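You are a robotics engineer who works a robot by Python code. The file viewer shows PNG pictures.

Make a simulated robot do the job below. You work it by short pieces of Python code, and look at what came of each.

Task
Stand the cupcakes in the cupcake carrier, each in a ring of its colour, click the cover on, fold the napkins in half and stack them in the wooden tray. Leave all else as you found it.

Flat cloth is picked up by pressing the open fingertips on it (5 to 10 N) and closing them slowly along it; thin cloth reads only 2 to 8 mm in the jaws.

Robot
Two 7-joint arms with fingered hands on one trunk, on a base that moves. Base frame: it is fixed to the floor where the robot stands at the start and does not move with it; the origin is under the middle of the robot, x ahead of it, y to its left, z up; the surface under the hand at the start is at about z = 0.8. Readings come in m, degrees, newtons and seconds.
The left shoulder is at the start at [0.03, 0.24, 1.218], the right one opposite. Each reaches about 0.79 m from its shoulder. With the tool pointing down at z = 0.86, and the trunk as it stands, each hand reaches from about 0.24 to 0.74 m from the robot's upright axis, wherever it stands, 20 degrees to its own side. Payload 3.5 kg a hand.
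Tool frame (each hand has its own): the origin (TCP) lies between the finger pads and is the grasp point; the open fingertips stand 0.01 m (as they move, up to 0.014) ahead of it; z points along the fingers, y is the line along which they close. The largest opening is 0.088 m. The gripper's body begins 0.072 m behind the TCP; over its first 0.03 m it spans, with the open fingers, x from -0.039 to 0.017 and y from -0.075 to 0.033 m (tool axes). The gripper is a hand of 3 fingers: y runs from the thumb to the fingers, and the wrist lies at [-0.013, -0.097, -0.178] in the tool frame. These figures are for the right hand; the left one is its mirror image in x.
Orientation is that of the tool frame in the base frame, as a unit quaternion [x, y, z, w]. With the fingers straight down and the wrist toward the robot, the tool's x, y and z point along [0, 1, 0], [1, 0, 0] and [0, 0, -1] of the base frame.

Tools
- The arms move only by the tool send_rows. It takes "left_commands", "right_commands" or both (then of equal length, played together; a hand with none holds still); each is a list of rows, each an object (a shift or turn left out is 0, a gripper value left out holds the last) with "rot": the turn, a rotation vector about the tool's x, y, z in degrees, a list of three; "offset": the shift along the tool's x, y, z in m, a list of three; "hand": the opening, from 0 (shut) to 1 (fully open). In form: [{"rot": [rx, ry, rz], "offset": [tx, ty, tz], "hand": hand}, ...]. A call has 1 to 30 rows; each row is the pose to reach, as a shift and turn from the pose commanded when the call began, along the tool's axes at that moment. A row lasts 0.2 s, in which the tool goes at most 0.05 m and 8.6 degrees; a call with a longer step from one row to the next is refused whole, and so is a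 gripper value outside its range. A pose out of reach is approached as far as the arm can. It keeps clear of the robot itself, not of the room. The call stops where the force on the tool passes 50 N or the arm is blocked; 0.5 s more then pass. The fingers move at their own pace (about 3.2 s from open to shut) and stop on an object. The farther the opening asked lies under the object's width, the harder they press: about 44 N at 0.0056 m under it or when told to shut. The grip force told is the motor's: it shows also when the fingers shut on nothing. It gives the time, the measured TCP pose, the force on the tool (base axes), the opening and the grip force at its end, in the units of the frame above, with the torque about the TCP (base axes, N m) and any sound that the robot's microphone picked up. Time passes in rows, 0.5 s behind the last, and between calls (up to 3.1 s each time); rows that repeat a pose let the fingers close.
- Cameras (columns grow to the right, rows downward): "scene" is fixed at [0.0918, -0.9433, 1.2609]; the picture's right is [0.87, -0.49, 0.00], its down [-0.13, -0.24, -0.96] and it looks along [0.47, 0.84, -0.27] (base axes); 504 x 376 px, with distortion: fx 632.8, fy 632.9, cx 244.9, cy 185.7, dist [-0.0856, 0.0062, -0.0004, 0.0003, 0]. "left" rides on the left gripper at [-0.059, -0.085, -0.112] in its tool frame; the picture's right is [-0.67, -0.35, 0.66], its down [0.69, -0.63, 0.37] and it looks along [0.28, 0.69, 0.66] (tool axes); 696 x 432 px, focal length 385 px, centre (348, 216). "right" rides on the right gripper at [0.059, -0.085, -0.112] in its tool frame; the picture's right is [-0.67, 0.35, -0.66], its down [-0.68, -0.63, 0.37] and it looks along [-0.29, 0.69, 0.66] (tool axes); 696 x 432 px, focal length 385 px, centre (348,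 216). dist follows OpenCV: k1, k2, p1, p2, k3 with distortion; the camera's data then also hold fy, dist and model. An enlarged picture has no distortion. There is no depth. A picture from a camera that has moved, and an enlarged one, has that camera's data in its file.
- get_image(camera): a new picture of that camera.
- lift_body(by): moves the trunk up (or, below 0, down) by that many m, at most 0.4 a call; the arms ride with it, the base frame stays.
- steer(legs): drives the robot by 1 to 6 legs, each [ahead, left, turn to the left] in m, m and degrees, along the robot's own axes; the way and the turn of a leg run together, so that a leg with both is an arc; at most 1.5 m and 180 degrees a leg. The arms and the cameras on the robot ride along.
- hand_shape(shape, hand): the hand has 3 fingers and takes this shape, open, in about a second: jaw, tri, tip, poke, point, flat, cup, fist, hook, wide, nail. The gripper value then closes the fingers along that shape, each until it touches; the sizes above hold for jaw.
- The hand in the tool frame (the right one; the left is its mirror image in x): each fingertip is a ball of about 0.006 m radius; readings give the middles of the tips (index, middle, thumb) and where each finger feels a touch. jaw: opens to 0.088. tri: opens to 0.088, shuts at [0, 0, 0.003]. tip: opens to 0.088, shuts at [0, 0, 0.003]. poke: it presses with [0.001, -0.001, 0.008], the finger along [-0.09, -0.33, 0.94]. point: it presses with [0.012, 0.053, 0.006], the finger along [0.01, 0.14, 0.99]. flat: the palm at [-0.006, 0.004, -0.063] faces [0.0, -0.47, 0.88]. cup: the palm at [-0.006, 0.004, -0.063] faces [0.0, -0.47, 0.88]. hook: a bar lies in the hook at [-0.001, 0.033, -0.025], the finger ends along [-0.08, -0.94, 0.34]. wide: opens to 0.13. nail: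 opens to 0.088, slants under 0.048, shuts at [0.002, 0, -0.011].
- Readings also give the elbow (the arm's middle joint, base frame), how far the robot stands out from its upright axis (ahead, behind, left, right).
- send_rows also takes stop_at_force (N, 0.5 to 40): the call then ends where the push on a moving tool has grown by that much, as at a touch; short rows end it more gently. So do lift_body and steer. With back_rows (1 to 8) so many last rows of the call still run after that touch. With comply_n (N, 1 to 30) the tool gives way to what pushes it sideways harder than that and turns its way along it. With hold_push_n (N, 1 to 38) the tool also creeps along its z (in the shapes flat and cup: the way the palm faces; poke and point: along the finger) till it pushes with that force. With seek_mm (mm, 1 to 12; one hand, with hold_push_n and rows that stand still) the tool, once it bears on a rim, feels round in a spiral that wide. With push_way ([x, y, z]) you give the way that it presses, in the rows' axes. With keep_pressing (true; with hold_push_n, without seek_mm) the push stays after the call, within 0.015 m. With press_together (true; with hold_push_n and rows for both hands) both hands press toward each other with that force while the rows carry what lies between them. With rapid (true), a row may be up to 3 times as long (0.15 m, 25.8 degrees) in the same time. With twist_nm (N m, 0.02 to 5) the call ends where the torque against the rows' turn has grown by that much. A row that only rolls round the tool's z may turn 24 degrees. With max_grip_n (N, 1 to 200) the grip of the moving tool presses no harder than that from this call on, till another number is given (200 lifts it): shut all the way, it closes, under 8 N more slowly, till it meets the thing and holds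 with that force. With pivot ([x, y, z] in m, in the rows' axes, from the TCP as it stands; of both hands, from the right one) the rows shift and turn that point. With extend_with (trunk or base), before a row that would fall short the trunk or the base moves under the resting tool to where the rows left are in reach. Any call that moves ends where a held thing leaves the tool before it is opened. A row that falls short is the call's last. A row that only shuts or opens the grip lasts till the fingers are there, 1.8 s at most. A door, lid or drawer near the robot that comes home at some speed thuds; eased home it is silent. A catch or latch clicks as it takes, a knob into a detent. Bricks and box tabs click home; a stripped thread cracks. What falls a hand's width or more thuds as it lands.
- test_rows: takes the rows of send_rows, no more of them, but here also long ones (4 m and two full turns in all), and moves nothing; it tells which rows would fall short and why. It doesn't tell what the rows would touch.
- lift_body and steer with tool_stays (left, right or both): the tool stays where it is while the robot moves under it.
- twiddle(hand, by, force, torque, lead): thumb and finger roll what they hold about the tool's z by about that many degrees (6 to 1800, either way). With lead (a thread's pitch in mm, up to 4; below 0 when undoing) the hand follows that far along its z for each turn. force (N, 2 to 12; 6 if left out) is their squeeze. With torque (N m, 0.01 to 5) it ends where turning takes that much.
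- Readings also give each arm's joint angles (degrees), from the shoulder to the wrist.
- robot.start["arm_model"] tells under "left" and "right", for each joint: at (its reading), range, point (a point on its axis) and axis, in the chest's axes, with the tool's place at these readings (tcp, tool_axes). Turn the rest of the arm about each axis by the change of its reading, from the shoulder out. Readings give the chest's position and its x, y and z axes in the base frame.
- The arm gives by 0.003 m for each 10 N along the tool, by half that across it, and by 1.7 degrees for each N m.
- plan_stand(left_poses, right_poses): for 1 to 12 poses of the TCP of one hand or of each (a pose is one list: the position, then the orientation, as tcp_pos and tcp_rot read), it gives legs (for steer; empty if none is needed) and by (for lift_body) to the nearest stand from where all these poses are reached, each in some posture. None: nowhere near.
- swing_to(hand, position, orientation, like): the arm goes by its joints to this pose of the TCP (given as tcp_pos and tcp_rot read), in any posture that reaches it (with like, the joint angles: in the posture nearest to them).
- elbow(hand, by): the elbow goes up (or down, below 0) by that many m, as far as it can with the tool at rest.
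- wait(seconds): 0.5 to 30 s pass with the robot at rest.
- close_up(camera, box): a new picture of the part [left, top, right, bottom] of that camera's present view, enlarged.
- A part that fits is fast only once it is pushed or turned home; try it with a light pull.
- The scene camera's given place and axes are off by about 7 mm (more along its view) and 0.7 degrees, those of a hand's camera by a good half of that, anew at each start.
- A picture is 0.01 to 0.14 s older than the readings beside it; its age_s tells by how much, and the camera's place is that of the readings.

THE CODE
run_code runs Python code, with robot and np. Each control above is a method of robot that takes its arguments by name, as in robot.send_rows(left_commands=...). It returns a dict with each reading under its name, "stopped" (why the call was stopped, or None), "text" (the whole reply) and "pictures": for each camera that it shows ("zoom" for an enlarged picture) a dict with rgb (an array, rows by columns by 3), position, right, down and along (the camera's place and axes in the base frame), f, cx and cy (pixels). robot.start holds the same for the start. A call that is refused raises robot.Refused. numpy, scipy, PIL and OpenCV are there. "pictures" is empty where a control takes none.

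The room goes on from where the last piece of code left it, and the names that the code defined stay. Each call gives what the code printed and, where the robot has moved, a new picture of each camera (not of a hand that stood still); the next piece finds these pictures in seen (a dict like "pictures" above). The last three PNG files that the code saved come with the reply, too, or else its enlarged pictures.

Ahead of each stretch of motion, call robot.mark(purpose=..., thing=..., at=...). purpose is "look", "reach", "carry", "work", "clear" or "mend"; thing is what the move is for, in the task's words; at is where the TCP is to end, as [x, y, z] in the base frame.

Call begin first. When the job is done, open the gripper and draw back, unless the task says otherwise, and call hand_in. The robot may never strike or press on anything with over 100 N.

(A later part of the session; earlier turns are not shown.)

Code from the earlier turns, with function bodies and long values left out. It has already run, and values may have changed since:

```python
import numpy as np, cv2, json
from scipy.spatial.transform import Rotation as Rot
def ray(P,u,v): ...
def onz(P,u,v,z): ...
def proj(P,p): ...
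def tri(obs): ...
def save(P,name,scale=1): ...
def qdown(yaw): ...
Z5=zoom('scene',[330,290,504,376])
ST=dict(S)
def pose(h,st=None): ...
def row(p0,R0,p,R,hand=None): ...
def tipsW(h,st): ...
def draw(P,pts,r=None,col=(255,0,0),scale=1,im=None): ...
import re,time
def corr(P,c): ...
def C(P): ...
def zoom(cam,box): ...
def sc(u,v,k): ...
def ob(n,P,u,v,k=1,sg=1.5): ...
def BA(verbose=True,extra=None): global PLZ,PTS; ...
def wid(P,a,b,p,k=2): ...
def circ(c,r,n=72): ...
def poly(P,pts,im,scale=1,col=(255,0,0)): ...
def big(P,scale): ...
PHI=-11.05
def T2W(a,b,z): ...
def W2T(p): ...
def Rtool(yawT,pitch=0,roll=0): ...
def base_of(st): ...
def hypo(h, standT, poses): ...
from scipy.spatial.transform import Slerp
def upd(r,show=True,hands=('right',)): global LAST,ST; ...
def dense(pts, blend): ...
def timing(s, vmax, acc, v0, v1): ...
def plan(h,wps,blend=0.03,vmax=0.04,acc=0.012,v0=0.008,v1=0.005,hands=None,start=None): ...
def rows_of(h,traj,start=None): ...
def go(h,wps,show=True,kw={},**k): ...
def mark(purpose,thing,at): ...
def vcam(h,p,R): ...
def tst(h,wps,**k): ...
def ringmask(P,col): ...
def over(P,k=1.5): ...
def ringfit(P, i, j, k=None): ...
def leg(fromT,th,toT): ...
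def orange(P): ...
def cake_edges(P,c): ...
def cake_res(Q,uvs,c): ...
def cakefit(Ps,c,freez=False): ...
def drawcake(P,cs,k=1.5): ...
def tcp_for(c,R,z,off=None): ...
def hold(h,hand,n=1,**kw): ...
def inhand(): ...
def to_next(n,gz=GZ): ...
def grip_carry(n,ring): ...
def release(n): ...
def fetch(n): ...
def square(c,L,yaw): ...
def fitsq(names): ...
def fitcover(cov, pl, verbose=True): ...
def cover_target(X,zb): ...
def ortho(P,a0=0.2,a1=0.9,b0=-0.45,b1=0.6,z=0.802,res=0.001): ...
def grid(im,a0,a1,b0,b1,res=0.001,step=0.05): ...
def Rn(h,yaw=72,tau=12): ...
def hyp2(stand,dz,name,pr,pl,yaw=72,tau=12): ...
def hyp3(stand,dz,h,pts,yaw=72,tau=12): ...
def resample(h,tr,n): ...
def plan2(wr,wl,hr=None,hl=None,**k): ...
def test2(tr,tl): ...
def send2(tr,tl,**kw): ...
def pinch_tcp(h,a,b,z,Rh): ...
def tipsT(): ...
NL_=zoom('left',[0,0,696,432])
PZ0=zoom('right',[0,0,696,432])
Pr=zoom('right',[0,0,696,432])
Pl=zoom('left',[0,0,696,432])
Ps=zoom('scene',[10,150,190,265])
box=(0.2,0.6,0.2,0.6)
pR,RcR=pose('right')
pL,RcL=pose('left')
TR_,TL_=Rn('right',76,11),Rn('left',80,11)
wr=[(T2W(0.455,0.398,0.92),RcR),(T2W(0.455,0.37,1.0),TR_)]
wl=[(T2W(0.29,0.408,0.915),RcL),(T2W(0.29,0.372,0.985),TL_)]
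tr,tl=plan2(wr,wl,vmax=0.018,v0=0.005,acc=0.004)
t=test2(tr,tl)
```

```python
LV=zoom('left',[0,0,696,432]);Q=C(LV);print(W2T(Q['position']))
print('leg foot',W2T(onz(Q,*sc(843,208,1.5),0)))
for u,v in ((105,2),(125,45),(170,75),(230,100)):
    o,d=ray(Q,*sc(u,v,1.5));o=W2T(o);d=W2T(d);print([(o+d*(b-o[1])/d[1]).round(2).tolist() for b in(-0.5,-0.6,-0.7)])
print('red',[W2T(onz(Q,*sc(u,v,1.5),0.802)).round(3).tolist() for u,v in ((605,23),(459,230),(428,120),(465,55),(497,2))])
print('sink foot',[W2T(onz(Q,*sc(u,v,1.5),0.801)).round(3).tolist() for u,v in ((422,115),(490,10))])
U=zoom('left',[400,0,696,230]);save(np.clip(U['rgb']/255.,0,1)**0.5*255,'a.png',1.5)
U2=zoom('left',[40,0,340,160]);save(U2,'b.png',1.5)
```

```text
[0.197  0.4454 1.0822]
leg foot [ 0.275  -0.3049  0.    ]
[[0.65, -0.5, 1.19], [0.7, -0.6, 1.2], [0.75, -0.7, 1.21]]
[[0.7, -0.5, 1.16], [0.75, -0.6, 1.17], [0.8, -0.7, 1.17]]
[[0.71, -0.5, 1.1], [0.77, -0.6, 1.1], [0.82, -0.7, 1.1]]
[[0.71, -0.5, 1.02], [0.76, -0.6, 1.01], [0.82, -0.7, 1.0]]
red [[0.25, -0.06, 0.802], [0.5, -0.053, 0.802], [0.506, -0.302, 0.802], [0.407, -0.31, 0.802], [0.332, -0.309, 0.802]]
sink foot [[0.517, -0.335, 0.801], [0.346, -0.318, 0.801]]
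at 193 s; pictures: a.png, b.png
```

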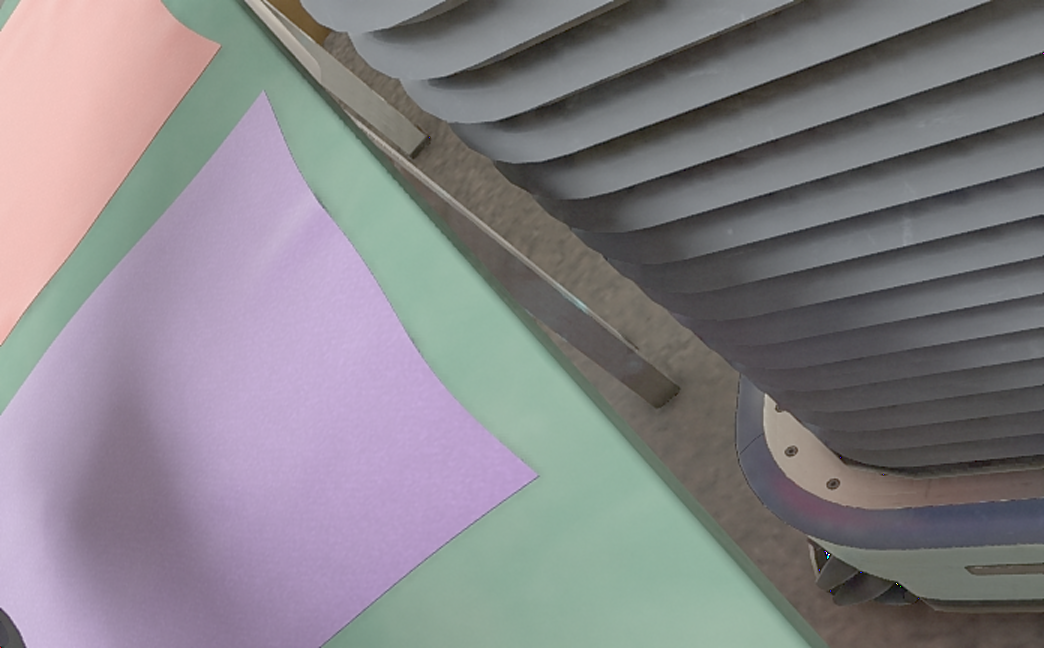

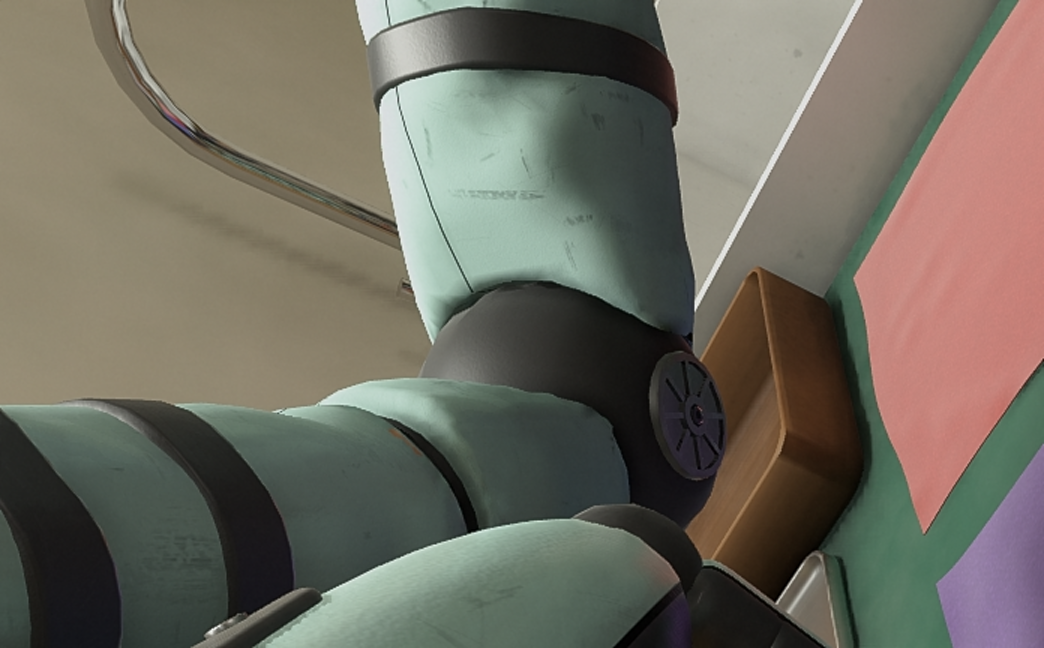

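```python
Q=C(U)
print('feet',[W2T(onz(Q,*sc(u,v,1.5),0)).round(3).tolist() for u,v in ((680,392),(657,408),(637,346),(430,143),(412,158))])
U3=zoom('left',[490,60,600,160]);save(np.clip(U3['rgb']/255.,0,1)**0.45*255,'a.png',1.5)
def base_clear(stand,pts):
    r=Rot.from_euler('z',-stand[2],degrees=True);out=[]
    for p in pts:
        q=np.abs(r.apply([p[0]-stand[0],p[1]-stand[1],0])[:2])-[0.232-0.03,0.2-0.03]
        out.append(np.linalg.norm(np.maximum(q,0))+min(q.max(),0)-0.03)
    return round(min(out),3)
LEGS=[(0.257,b) for b in np.linspace(-0.285,-0.41,8)]
def hyp4(stand,dz,da,h,pts,Rh):
    th=np.radians(stand[2]);s2=(stand[0]+da*np.cos(th),stand[1]+da*np.sin(th),stand[2])
    t=hypo(h,s2,[(T2W(p[0],p[1],p[2]+dz),Rh) for p in pts])
    if 'every row' in t:return 'ok'
    m=re.search(r'\((row \d+): (.*?); short by ([\d.]+)',t);return ' '.join(m.groups()) if m else t[:90]
for stand in ((-0.025,-0.26,8),(-0.04,-0.27,14),(-0.045,-0.28,20),(-0.045,-0.25,20),(-0.05,-0.3,25)):
  for dz,da in((0.1,0.057),):
    for yaw,tau in ((76,11),(72,17)):
        print(stand,base_clear(stand,LEGS),yaw,tau,'|R',hyp4(stand,dz,da,'right',[(0.75,-0.2,1.0),(0.755,-0.3,0.92),(0.755,-0.19,0.82)],Rn('right',yaw,tau)),'|L',hyp4(stand,dz,da,'left',[(0.585,-0.2,1.0),(0.59,-0.3,0.9),(0.59,-0.21,0.82)],Rn('left',yaw,tau)))
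```

```text
feet [[0.267, -0.292, 0.0], [0.292, -0.296, 0.0], [0.265, -0.373, 0.0], [0.272, -0.866, 0.0], [0.301, -0.874, 0.0]]
(-0.025, -0.26, 8) 0.029 76 11 |R row 1 the arm is stretched 0.007 |L row 2 the arm would meet the other arm 0.124
(-0.025, -0.26, 8) 0.029 72 17 |R ok |L row 2 the arm would meet the other arm 0.128
(-0.04, -0.27, 14) 0.03 76 11 |R ok |L row 1 the arm would meet the other arm 0.057
(-0.04, -0.27, 14) 0.03 72 17 |R ok |L row 1 the arm would meet the other arm 0.058
(-0.045, -0.28, 20) 0.024 76 11 |R ok |L row 1 the arm would meet the other arm 0.104
(-0.045, -0.28, 20) 0.024 72 17 |R ok |L row 1 the arm would meet the other arm 0.102
(-0.045, -0.25, 20) 0.024 76 11 |R ok |L row 1 the arm would meet the other arm 0.123
(-0.045, -0.25, 20) 0.024 72 17 |R ok |L row 1 the arm would meet the other arm 0.121
(-0.05, -0.3, 25) 0.022 76 11 |R ok |L row 1 the arm would meet the other arm 0.131
(-0.05, -0.3, 25) 0.022 72 17 |R ok |L row 1 the arm would meet the other arm 0.129
at 193 s; pictures: scene, a.png
```

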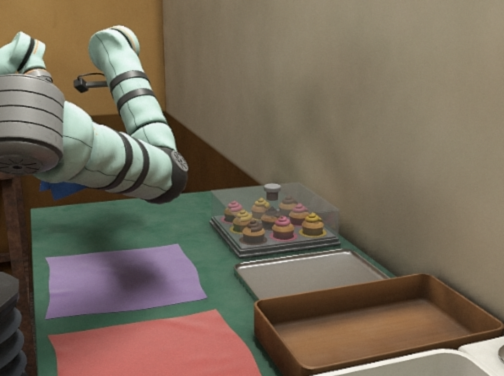

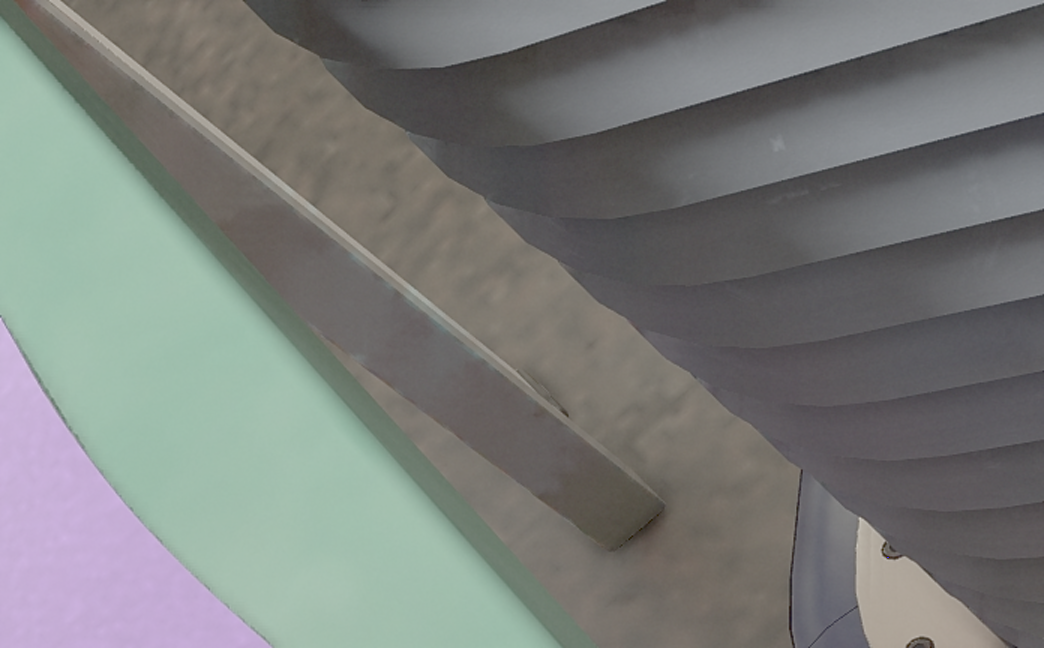

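```python
LEGS=[(0.262,b) for b in np.linspace(-0.29,-0.405,8)]
def hyp5(stand,dz,da,PR,PL):
    th=np.radians(stand[2]);bp,bR=base_of(ST);hp=T2W(stand[0]+da*np.cos(th),stand[1]+da*np.sin(th),-dz);hR=Rot.from_euler('z',stand[2]+PHI,degrees=True);M=bR*hR.inv()
    kw={}
    for h,PP in(('right',PR),('left',PL)):
        p0,R0=pose(h);kw[h+'_commands']=[row(p0,R0,bp+M.apply(T2W(*p)-hp),M*Rh) for p,Rh in PP]
    t=robot.test_rows(**kw)['text']
    if 'every row' in t:return 'ok'
    return [' '.join(m) for m in re.findall(r'(right|left) hand would fall short.*?\((row \d+): (.*?); short by ([\d.]+)',t)]
for stand in ((-0.025,-0.26,10),(-0.035,-0.27,15),(-0.045,-0.28,20)):
  for dz,da in((0.07,0.04),(0.1,0.057),):
    for yaw,tau in ((76,11),(72,17)):
        a,b=Rn('right',yaw,tau),Rn('left',yaw,tau)
        print(stand,base_clear(stand,LEGS),dz,yaw,tau,hyp5(stand,dz,da,[((0.68,-0.12,1.0),a),((0.755,-0.3,0.92),a),((0.755,-0.19,0.82),a)],[((0.515,-0.12,1.0),b),((0.59,-0.3,0.9),b),((0.59,-0.21,0.82),b)]))
```

```text
(-0.025, -0.26, 10) 0.029 0.07 76 11 ['right row 3 the arm is stretched 0.036']
(-0.025, -0.26, 10) 0.029 0.07 72 17 ok
(-0.025, -0.26, 10) 0.029 0.1 76 11 ok
(-0.025, -0.26, 10) 0.029 0.1 72 17 ok
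(-0.035, -0.27, 15) 0.028 0.07 76 11 ok
(-0.035, -0.27, 15) 0.028 0.07 72 17 ok
(-0.035, -0.27, 15) 0.028 0.1 76 11 ok
(-0.035, -0.27, 15) 0.028 0.1 72 17 ok
(-0.045, -0.28, 20) 0.029 0.07 76 11 ok
(-0.045, -0.28, 20) 0.029 0.07 72 17 ok
(-0.045, -0.28, 20) 0.029 0.1 76 11 ok
(-0.045, -0.28, 20) 0.029 0.1 72 17 ok
at 193 s; pictures: scene
```

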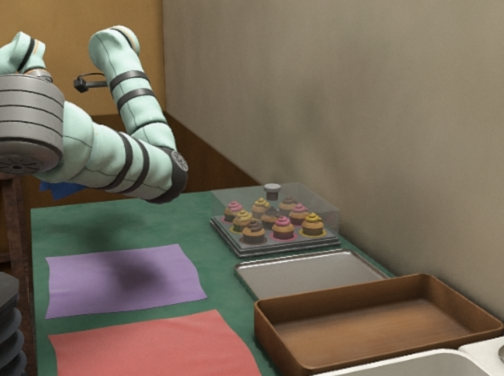

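```python
bp,bR=base_of(ST);bT=W2T(bp);th=ST['robot x, y, heading'][2]-PHI
legs=[leg(bT,th,(-0.042,-0.11)),[0,0,15-th],leg((-0.042,-0.11),15,(-0.038,-0.27))];print(legs)
mark('carry','blue napkin',T2W(0.755,-0.19,0.82))
r=upd(robot.steer(legs=legs),hands=('right','left'))
print(W2T(base_of(ST)[0]),ST['robot x, y, heading'][2]-PHI,ST['right_fingertips'],ST['left_fingertips'])
save(zoom('scene',[100,80,400,376]),'a.png',2)
```

```text
[[-0.08159663996062762, -0.006373633299278653, 0.0], [0, 0, -35.25], [-0.03754734391124705, -0.15558340838666102, 0.0]]
t=197.0 right T[ 0.5678 -0.1902  1.0003] F[-2.3, 2.9, 0.1] gap 0.004 grip 15.1 elbow [ 0.378 -0.44   0.992] 
t=197.0 left T[ 0.4334 -0.0942  0.9855] F[1.0, 0.0, 1.7] gap 0.0 grip 12.3 elbow [0.229 0.133 1.035] 
    ['stops so far: 2']
[-0.0362 -0.2719  0.    ] 15.15 [[0.0048, 0.0091, 0.0024], [-0.008, 0.0018, 0.0042], [0.0021, -0.0031, -0.0003]] [[-0.0046, -0.0001, 0.002], [0.0093, 0.0021, 0.0032], [0.0013, -0.0094, 0.0012]]
at 197 s; pictures: scene, right, left, a.png
```

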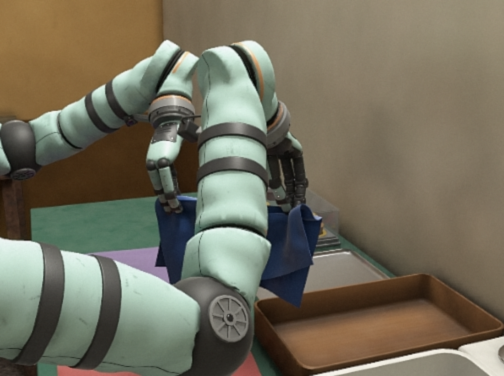

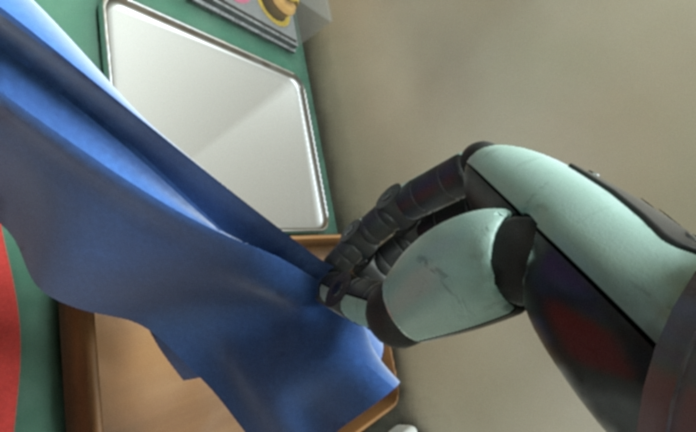

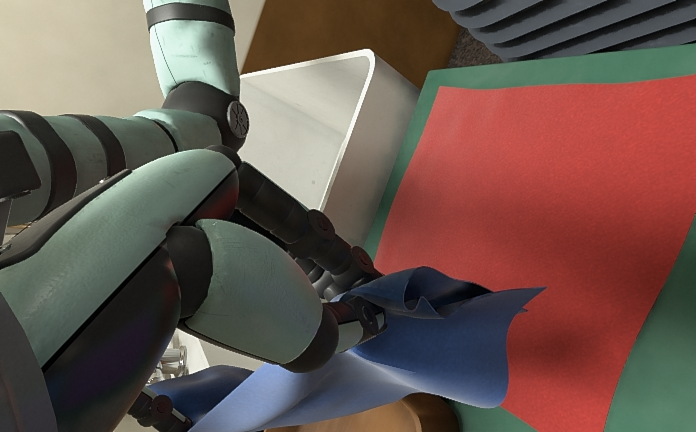

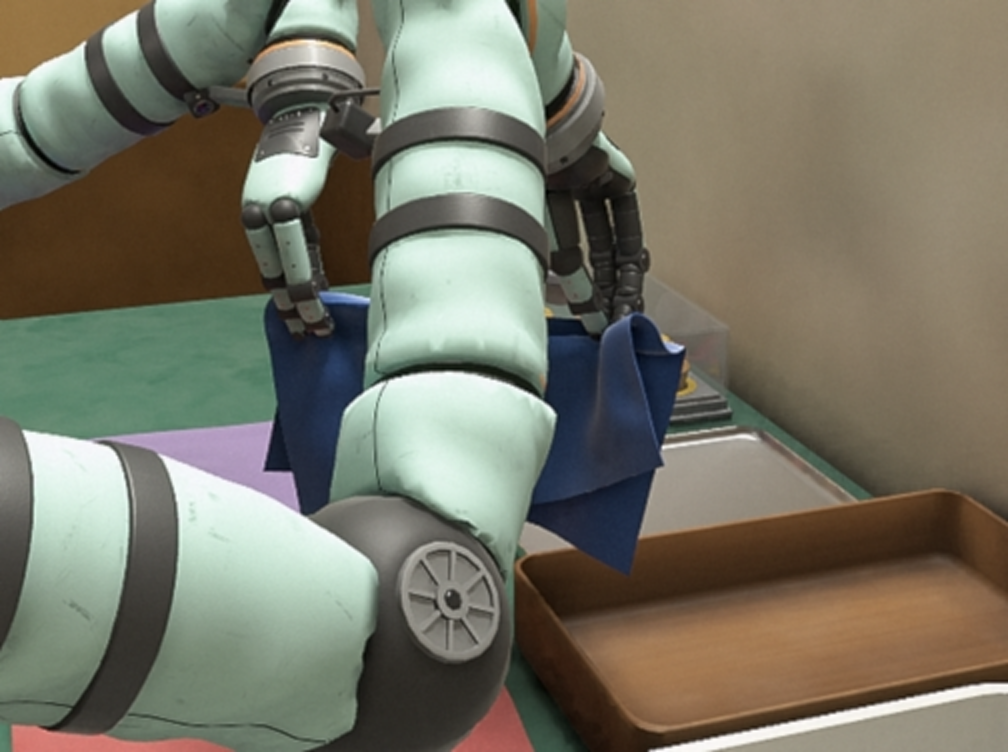

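```python
A1=zoom('scene',[240,180,350,315]);A2=zoom('scene',[130,170,240,305]);A3=zoom('right',[100,200,460,432])
save(A1,'a.png',2);save(A2,'b.png',2);save(A3,'c.png',1.5)
```

```text
at 199 s; pictures: a.png, b.png, c.png
```

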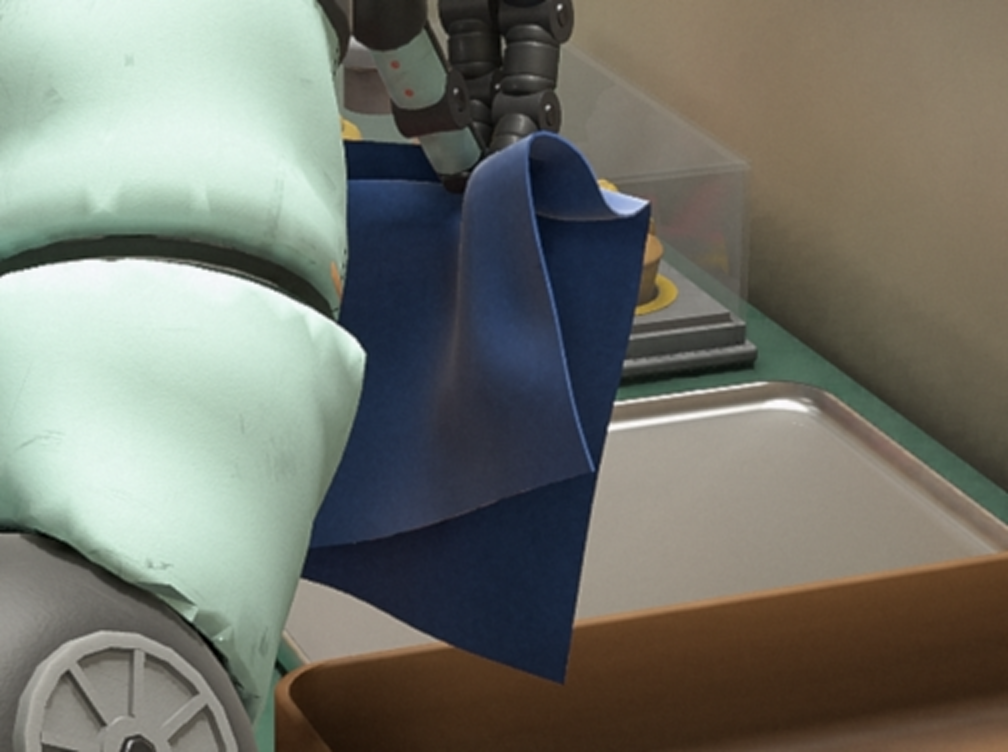

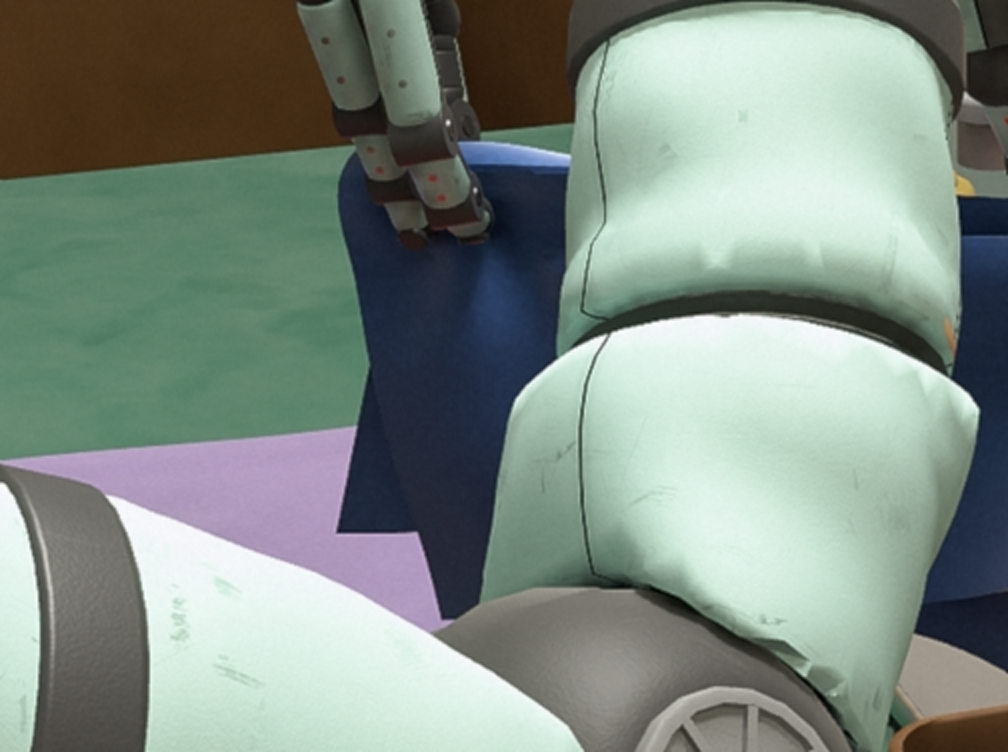

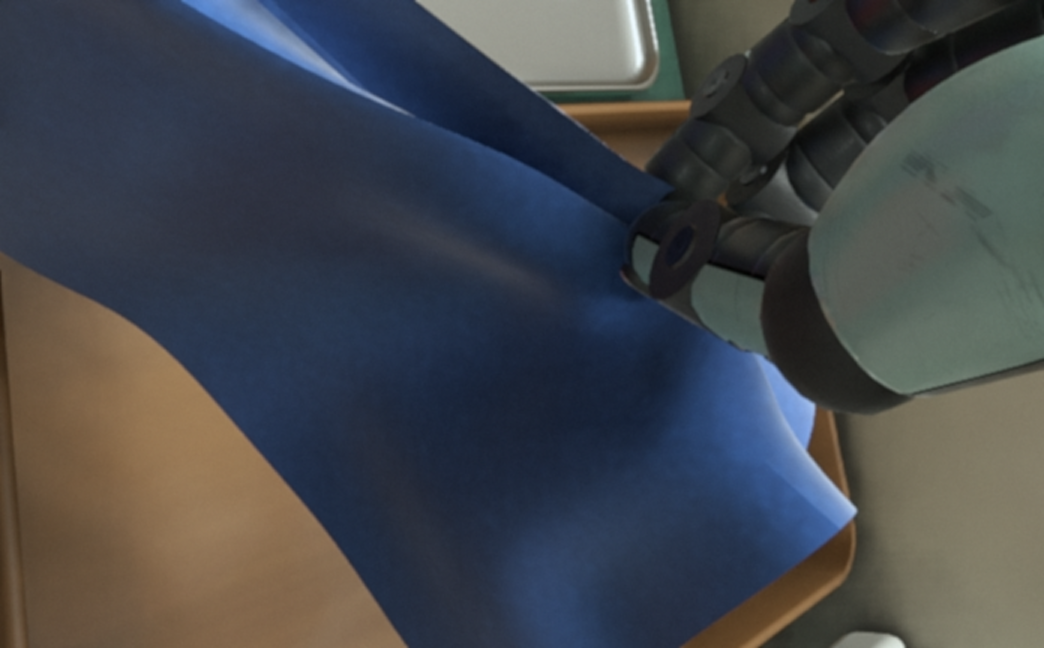

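```python
LV2=zoom('left',[0,0,696,432])
def line_a(obs):
    A=[];B=[]
    for P,u,v in obs:
        o,d=ray(C(P),u,v);o=W2T(o);d=W2T(d);n=np.array([-d[2],d[1]]);n/=np.linalg.norm(n);A.append(n);B.append(n@o[1:])
    return np.linalg.lstsq(np.array(A),np.array(B),rcond=None)[0]
print('sink rim (b,z)',line_a([(LV2,366,95),(LV2,335,190),(Z5,*sc(100,663,2),),(Z5,*sc(560,570,2))]))
# tray floor from the far inner corner
for zz in (0.804,0.808):print('tray floor edge',zz,[W2T(onz(C(Z5),*sc(u,v,2),zz)).round(3)[:2] for u,v in ((100,352),(400,290),(700,385))])
TR_,TL_=Rn('right',74,13),Rn('left',78,13)
pR,RcR=pose('right');pL,RcL=pose('left')
def pair(c,ang,zr,zl,sep=0.165):
    d=np.array([np.cos(np.radians(ang)),np.sin(np.radians(ang))])*sep/2
    return T2W(c[0]+d[0],c[1]+d[1],zr),T2W(c[0]-d[0],c[1]-d[1],zl)
def pairpath(keys,vmax=0.025,acc=0.006,v0=0.005,v1=0.004,blend=0.03):
    # keys: (right pos, right rot, left pos, left rot); both hands share one clock and keep their distance
    keys=[(pose('right')[0],pose('right')[1],pose('left')[0],pose('left')[1])]+keys
    Ps,U=dense([(k[0]+k[2])/2 for k in keys],blend);n=np.arange(len(keys))
    D=np.array([k[0]-k[2] for k in keys]);Ln=np.linalg.norm(D,axis=1)
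    sr=Slerp(n,Rot.concatenate([k[1] for k in keys]));sl=Slerp(n,Rot.concatenate([k[3] for k in keys]))
    Dv=np.array([np.interp(U,n,D[:,i]) for i in range(3)]).T;Dv*=(np.interp(U,n,Ln)/np.linalg.norm(Dv,axis=1))[:,None]
    A,B=Ps+Dv/2,Ps-Dv/2
    ds=np.maximum(np.linalg.norm(np.diff(A,axis=0),axis=1),np.linalg.norm(np.diff(B,axis=0),axis=1))
    for s_ in(sr,sl):
        q=s_(U);ds=np.maximum(ds,np.degrees((q[:-1].inv()*q[1:]).magnitude())*vmax/6)
    s=np.r_[0,np.cumsum(ds+1e-9)];tr=[];tl=[]
    for t in timing(s[-1],vmax,acc,v0,v1):
        u=min(np.interp(t,s,U),n[-1]);f=lambda X:np.array([np.interp(t,s,X[:,i]) for i in range(3)])
        tr.append((f(A),sr(u),None));tl.append((f(B),sl(u),None))
    return tr,tl
a,b=pair((0.62,-0.27),0,1.0,0.985)
tr,tl=pairpath([(a,TR_,b,TL_)]);t=test2(tr,tl);print(t)
```

```text
sink rim (b,z) [-0.3483  0.857 ]
tray floor edge 0.804 [array([ 0.686, -0.142]), array([ 0.782, -0.136]), array([ 0.827, -0.209])]
tray floor edge 0.808 [array([ 0.683, -0.148]), array([ 0.777, -0.143]), array([ 0.822, -0.215])]
(12, ['every row is in reach'])
at 199 s; pictures: scene, 507_zoom.png
```

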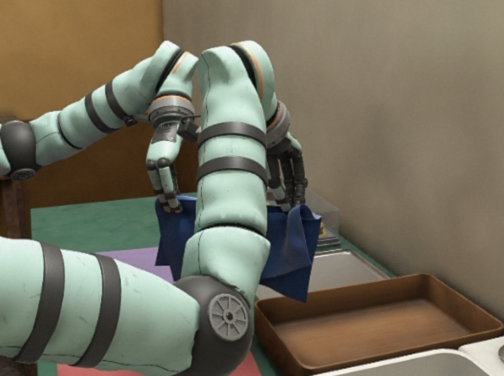

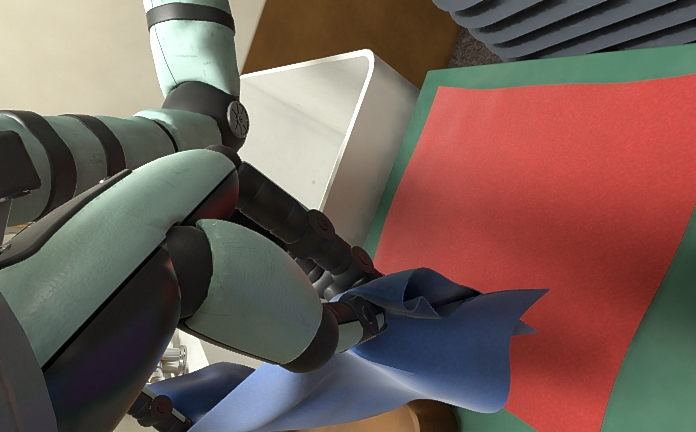

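```python
mark('carry','blue napkin',T2W(0.762,-0.187,0.822))
r=send2(tr,tl)
r=upd(robot.lift_body(by=-0.09,tool_stays='both'),hands=('right','left'))
print(W2T(ST['chest position']),ST['chest axes'][0],ST['right_joint angles'],ST['left_joint angles'])
def lay(bR_,bL_,aR=0.762,aL=0.597,dzl=-0.015,b0=-0.345,zend=0.822,Rr=None,Rl=None):
    Rr=Rr or TR_;Rl=Rl or TL_
    K=[(T2W(aR,b0,0.99),Rr,T2W(aL,b0,0.99+dzl),Rl),
       (T2W(aR,b0+0.005,0.955),Rr,T2W(aL,b0+0.005,0.955+dzl),Rl),
       (T2W(aR,b0+0.06,0.915),Rr,T2W(aL,b0+0.05,0.915+dzl),Rl),
       (T2W(aR,bR_-0.02,zend+0.035),Rr,T2W(aL,bL_-0.02,zend+0.03),Rl),
       (T2W(aR,bR_,zend),Rr,T2W(aL,bL_,zend),Rl)]
    return K
K=lay(-0.187,-0.208)
tr,tl=pairpath(K,vmax=0.016);print(test2(tr,tl))
save(zoom('scene',[200,60,504,376]),'a.png',2)
```

```text
t=201.8 right T[ 0.7031 -0.2688  0.9998] F[-2.4, 2.9, -1.1] gap 0.004 grip 15.3 elbow [ 0.403 -0.463  1.057] 
t=201.8 left T[ 0.5379 -0.2698  0.9846] F[1.4, -0.2, 0.7] gap 0.0 grip 12.1 elbow [ 0.28  -0.     1.061] 
    ["left joints allow a turn about the tool's z of: [30.0, -120.0]", "right joints allow a turn about the tool's z of: [80.0, -20.0]", 'stops so far: 2']
t=203.9 right T[ 0.7029 -0.2694  1.0014] F[-1.4, 2.7, -0.4] gap 0.004 grip 14.8 elbow [ 0.45  -0.464  0.991] 
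t=203.9 left T[ 0.5374 -0.27    0.9857] F[1.6, 0.2, 0.5] gap 0.0 grip 11.8 elbow [0.328 0.014 1.011] 
    ['stops so far: 2']
[ 0.0323 -0.254   1.0165] [0.9457, 0.0702, -0.3173] [91.9, 36.2, -5.7, 64.1, 96.4, -119.6, 3.5] [104.0, 15.3, -36.4, 73.5, 106.1, -99.6, 5.7]
(23, ['every row is in reach'])
at 204 s; pictures: scene, right, left, a.png
```

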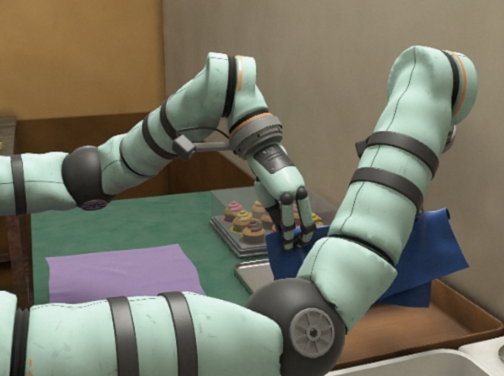

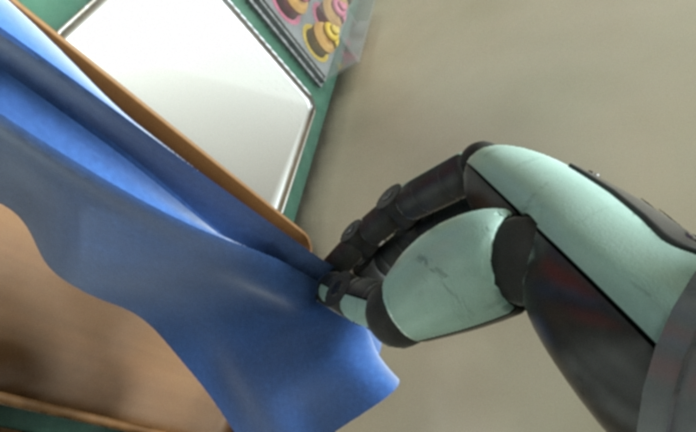

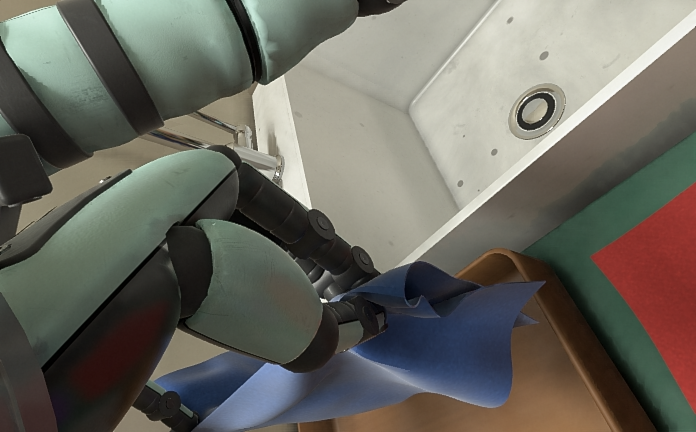

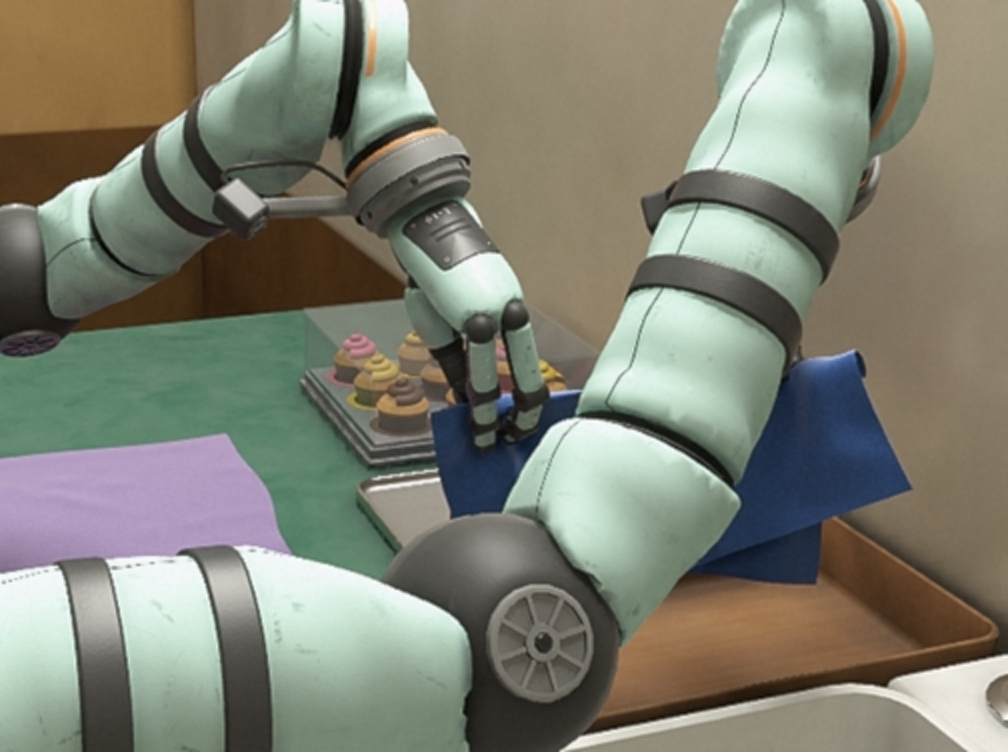

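```python
K=lay(-0.187,-0.208,aR=0.753,aL=0.588,b0=-0.335)
tr,tl=pairpath(K[:3],vmax=0.018);t=test2(tr,tl);print(t);assert 'every row' in t[1][0]
r=send2(tr,tl)
save(zoom('scene',[220,130,504,376]),'a.png',2)
```

```text
(13, ['every row is in reach'])
t=208.0 right T[ 0.7524 -0.2739  0.9133] F[-1.8, -0.6, 1.0] gap 0.004 grip 15.0 elbow [ 0.448 -0.453  0.971] 
t=208.0 left T[ 0.5881 -0.2838  0.8991] F[0.8, 0.3, 0.7] gap 0.0 grip 12.0 elbow [ 0.326 -0.02   0.977] 
    ["left joints allow a turn about the tool's z of: [20.0, -100.0]", "right joints allow a turn about the tool's z of: [70.0, -10.0]", 'stops so far: 2']
at 208 s; pictures: scene, right, left, a.png
```

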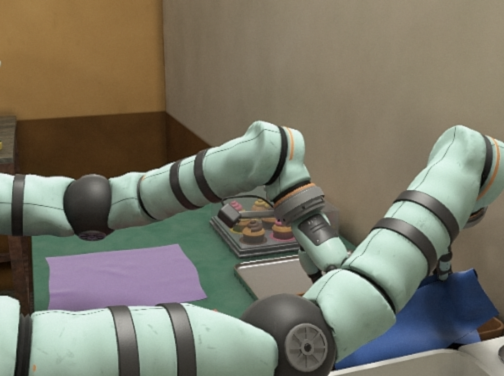

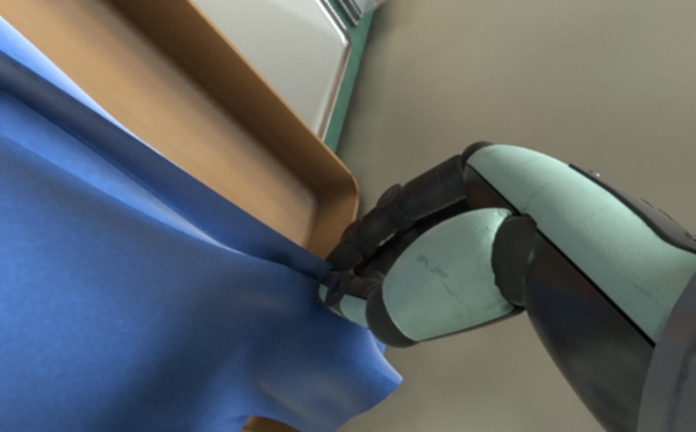

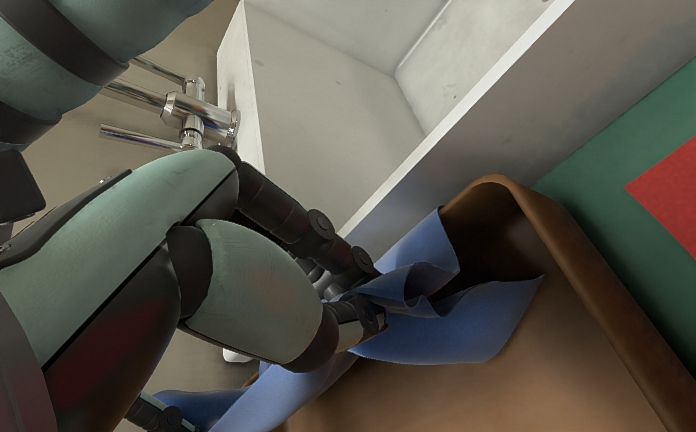

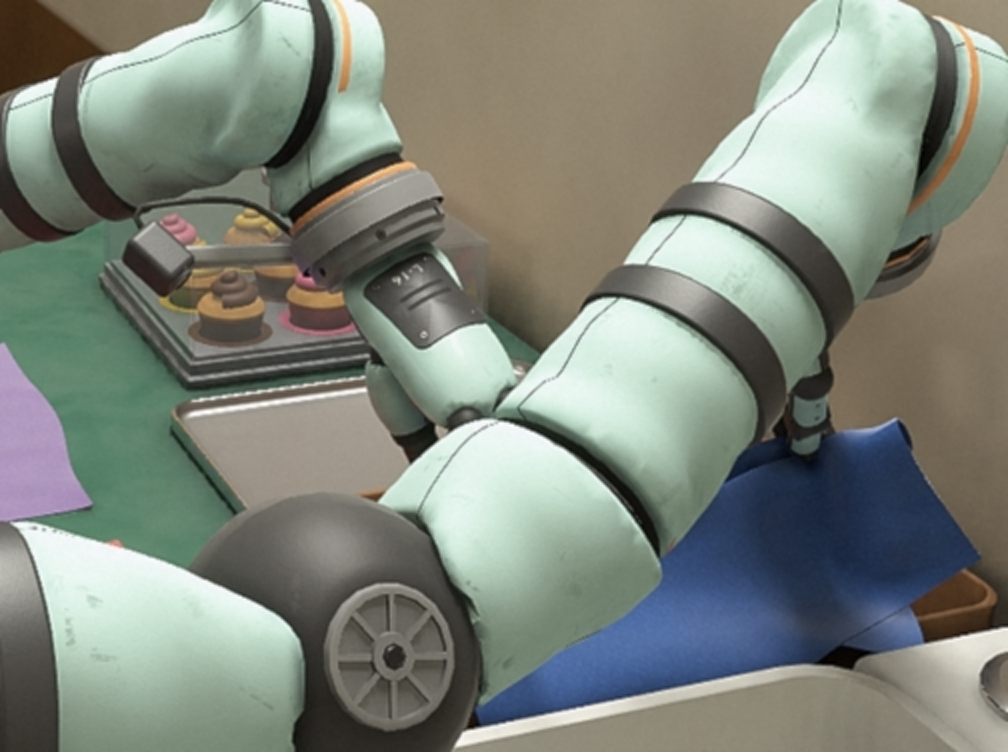

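```python
LV3=zoom('left',[0,0,696,432])
for zz in(0.809,0.82):print([W2T(onz(C(LV3),u,v,zz)).round(3).tolist() for u,v in((544,277),(487,362),(400,362))])
K=[(T2W(0.753,-0.232,0.885),TR_,T2W(0.588,-0.245,0.877),TL_),(T2W(0.753,-0.195,0.85),TR_,T2W(0.588,-0.213,0.846),TL_),(T2W(0.753,-0.186,0.828),TR_,T2W(0.588,-0.204,0.826),TL_)]
tr,tl=pairpath(K,vmax=0.014);t=test2(tr,tl);print(t);assert 'every row' in t[1][0]
r=send2(tr,tl);tipsT()
save(zoom('scene',[220,130,504,376]),'a.png',2)
```

```text
[[0.558, -0.285, 0.809], [0.606, -0.263, 0.809], [0.665, -0.287, 0.809]]
[[0.554, -0.281, 0.82], [0.599, -0.261, 0.82], [0.655, -0.283, 0.82]]
(11, ['every row is in reach'])
t=211.1 right T[ 0.7534 -0.1845  0.8286] F[-4.4, 1.0, 1.2] gap 0.004 grip 15.1 elbow [ 0.438 -0.396  0.957] 
t=211.1 left T[ 0.5871 -0.2034  0.8259] F[2.7, -0.8, 2.5] gap 0.0 grip 12.2 elbow [0.306 0.041 0.916] 
    ["left joints allow a turn about the tool's z of: [40.0, -110.0]", "right joints allow a turn about the tool's z of: [70.0, 0.0]", 'stops so far: 2']
right [[0.752, -0.1745, 0.8255], [0.7623, -0.1851, 0.8263], [0.7505, -0.1869, 0.8283]]
left [[0.5831, -0.2043, 0.823], [0.5971, -0.2035, 0.8249], [0.5866, -0.194, 0.8247]]
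at 211 s; pictures: scene, right, left, a.png
```

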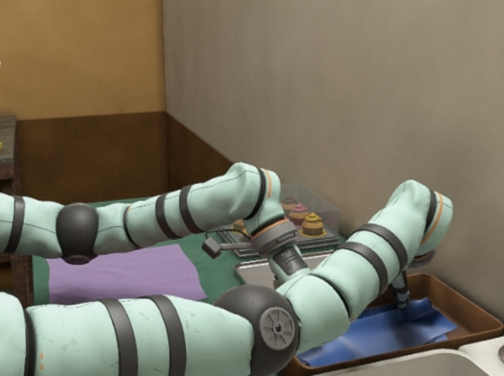

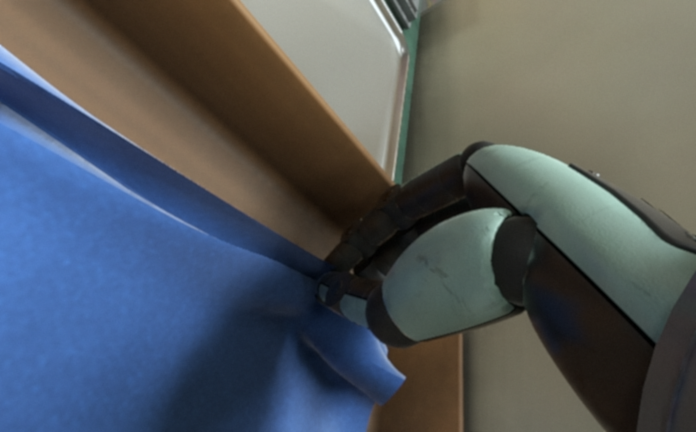

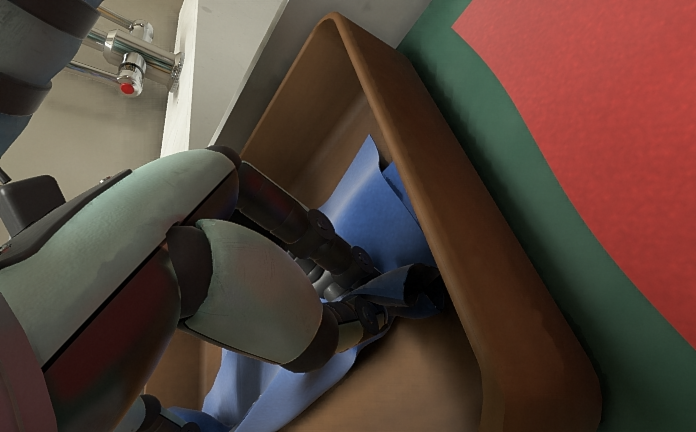

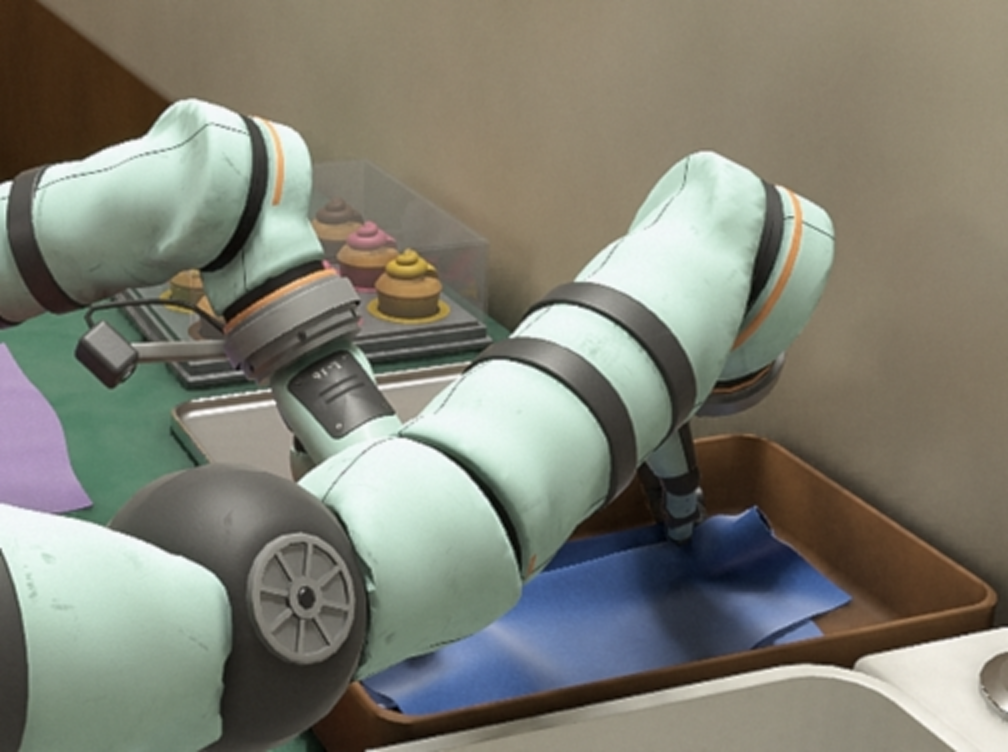

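```python
def unpinch(dbR=0.0,dbL=0.018,up=0.075,h=0.27):
    pR,RcR=pose('right');pL,RcL=pose('left')
    tr=[];tl=[]
    for s_,dz in((0,-0.002),(0,-0.004),(0.1,-0.004),(0.3,-0.004),(0.6,-0.002),(0.9,0.003),(1,0.012),(1,0.026),(0.9,0.045),(0.7,0.063),(0.6,0.072),(0.6,0.075)):
        dz=dz if dz<0.02 else dz*up/0.075
        tr.append((pR+T2W(0,dbR*s_,dz),RcR,h));tl.append((pL+T2W(0,dbL*s_,dz),RcL,h))
    return tr,tl
tr,tl=unpinch();t=test2(tr,tl);print(t)
mark('clear','blue napkin',tr[-1][0])
r=send2(tr,tl)
T1=zoom('scene',[250,240,504,376]);save(T1,'a.png',2)
```

```text
(12, ['every row is in reach'])
t=214.5 right T[ 0.753  -0.1857  0.9031] F[0.4, 0.9, 0.1] gap 0.0212 grip 0.1 elbow [ 0.443 -0.392  0.998] 
t=214.5 left T[ 0.5869 -0.1923  0.9012] F[0.8, 0.4, -0.5] gap 0.024 grip 0.1 elbow [0.317 0.049 0.961] 
    ["left joints allow a turn about the tool's z of: [40.0, -120.0]", "right joints allow a turn about the tool's z of: [80.0, 0.0]", 'stops so far: 2']
at 214 s; pictures: scene, right, left, a.png
```

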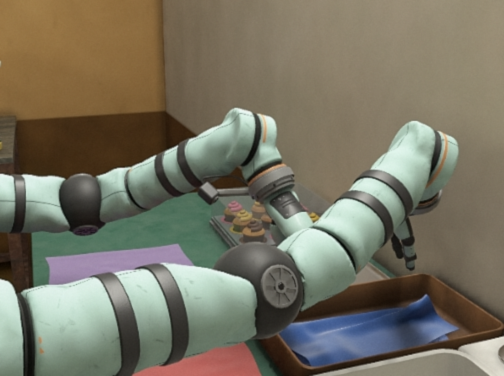

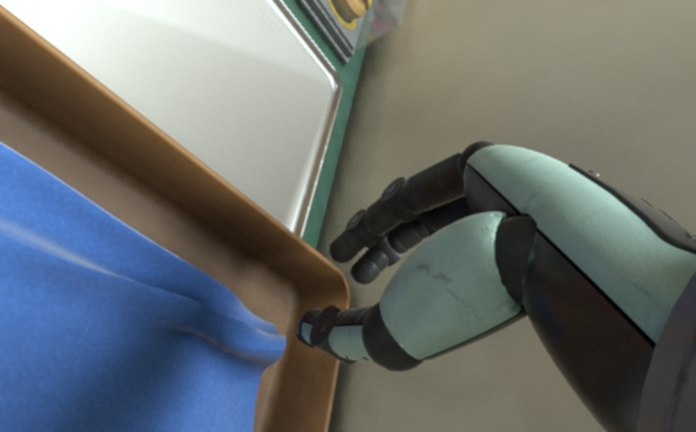

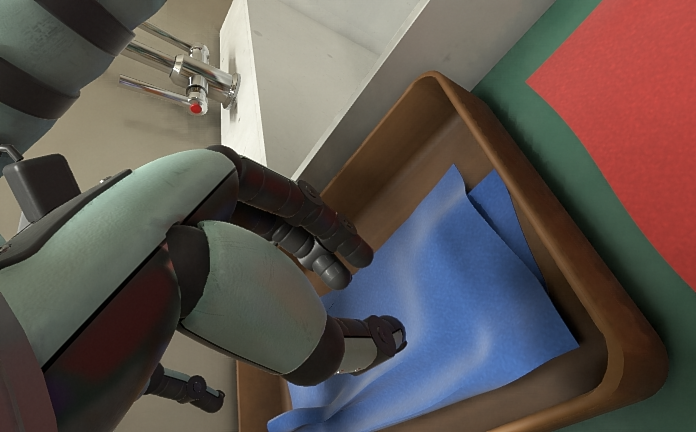

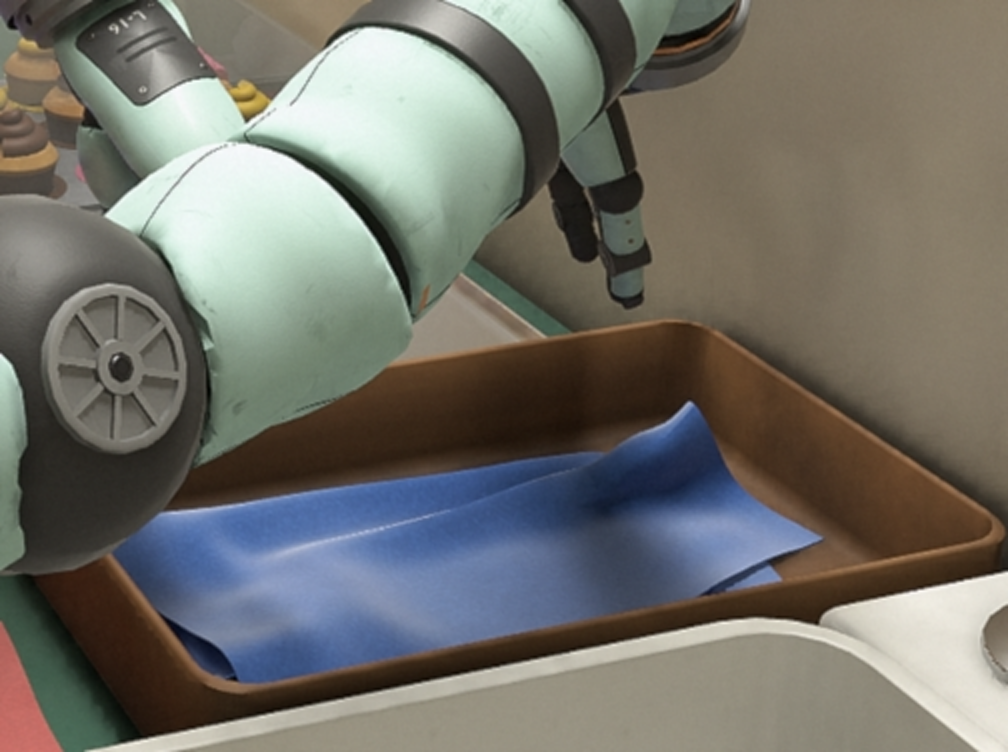

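```python
Pr=zoom('right',[0,0,696,432]);Pl=zoom('left',[0,0,696,432])
box=(0.5,0.86,-0.38,-0.1)
save(np.hstack([grid(ortho(P,*box,z=0.811,res=0.0006),*box,res=0.0006) for P in (T1,Pr,Pl)]),'a.png')
for n,P,u,v,k in (('top far',T1,822,539,2),('bot far edge',T1,771,566,2),('bot far edge',T1,782,581,2),('top near',Pl,454,163,1),('bot near',Pl,496,170,1),('fold near',Pl,580,347,1)):print(n,W2T(onz(C(P),*sc(u,v,k),0.811)))
print('pleat top',W2T(tri([(C(T1),*sc(691,402,2)),(C(Pr),285,340)])[0]))
save(zoom('right',[100,230,340,432]),'b.png');save(zoom('scene',[380,280,480,355]),'c.png',2)
```

```text
top far [ 0.8091 -0.2481  0.811 ]
bot far edge [ 0.7799 -0.2583  0.811 ]
bot far edge [ 0.7773 -0.2683  0.811 ]
top near [ 0.568  -0.2871  0.811 ]
bot near [ 0.5481 -0.2612  0.811 ]
fold near [ 0.559  -0.1611  0.811 ]
pleat top [ 0.7878 -0.1925  0.8428]
at 214 s; pictures: a.png, b.png, c.png
```

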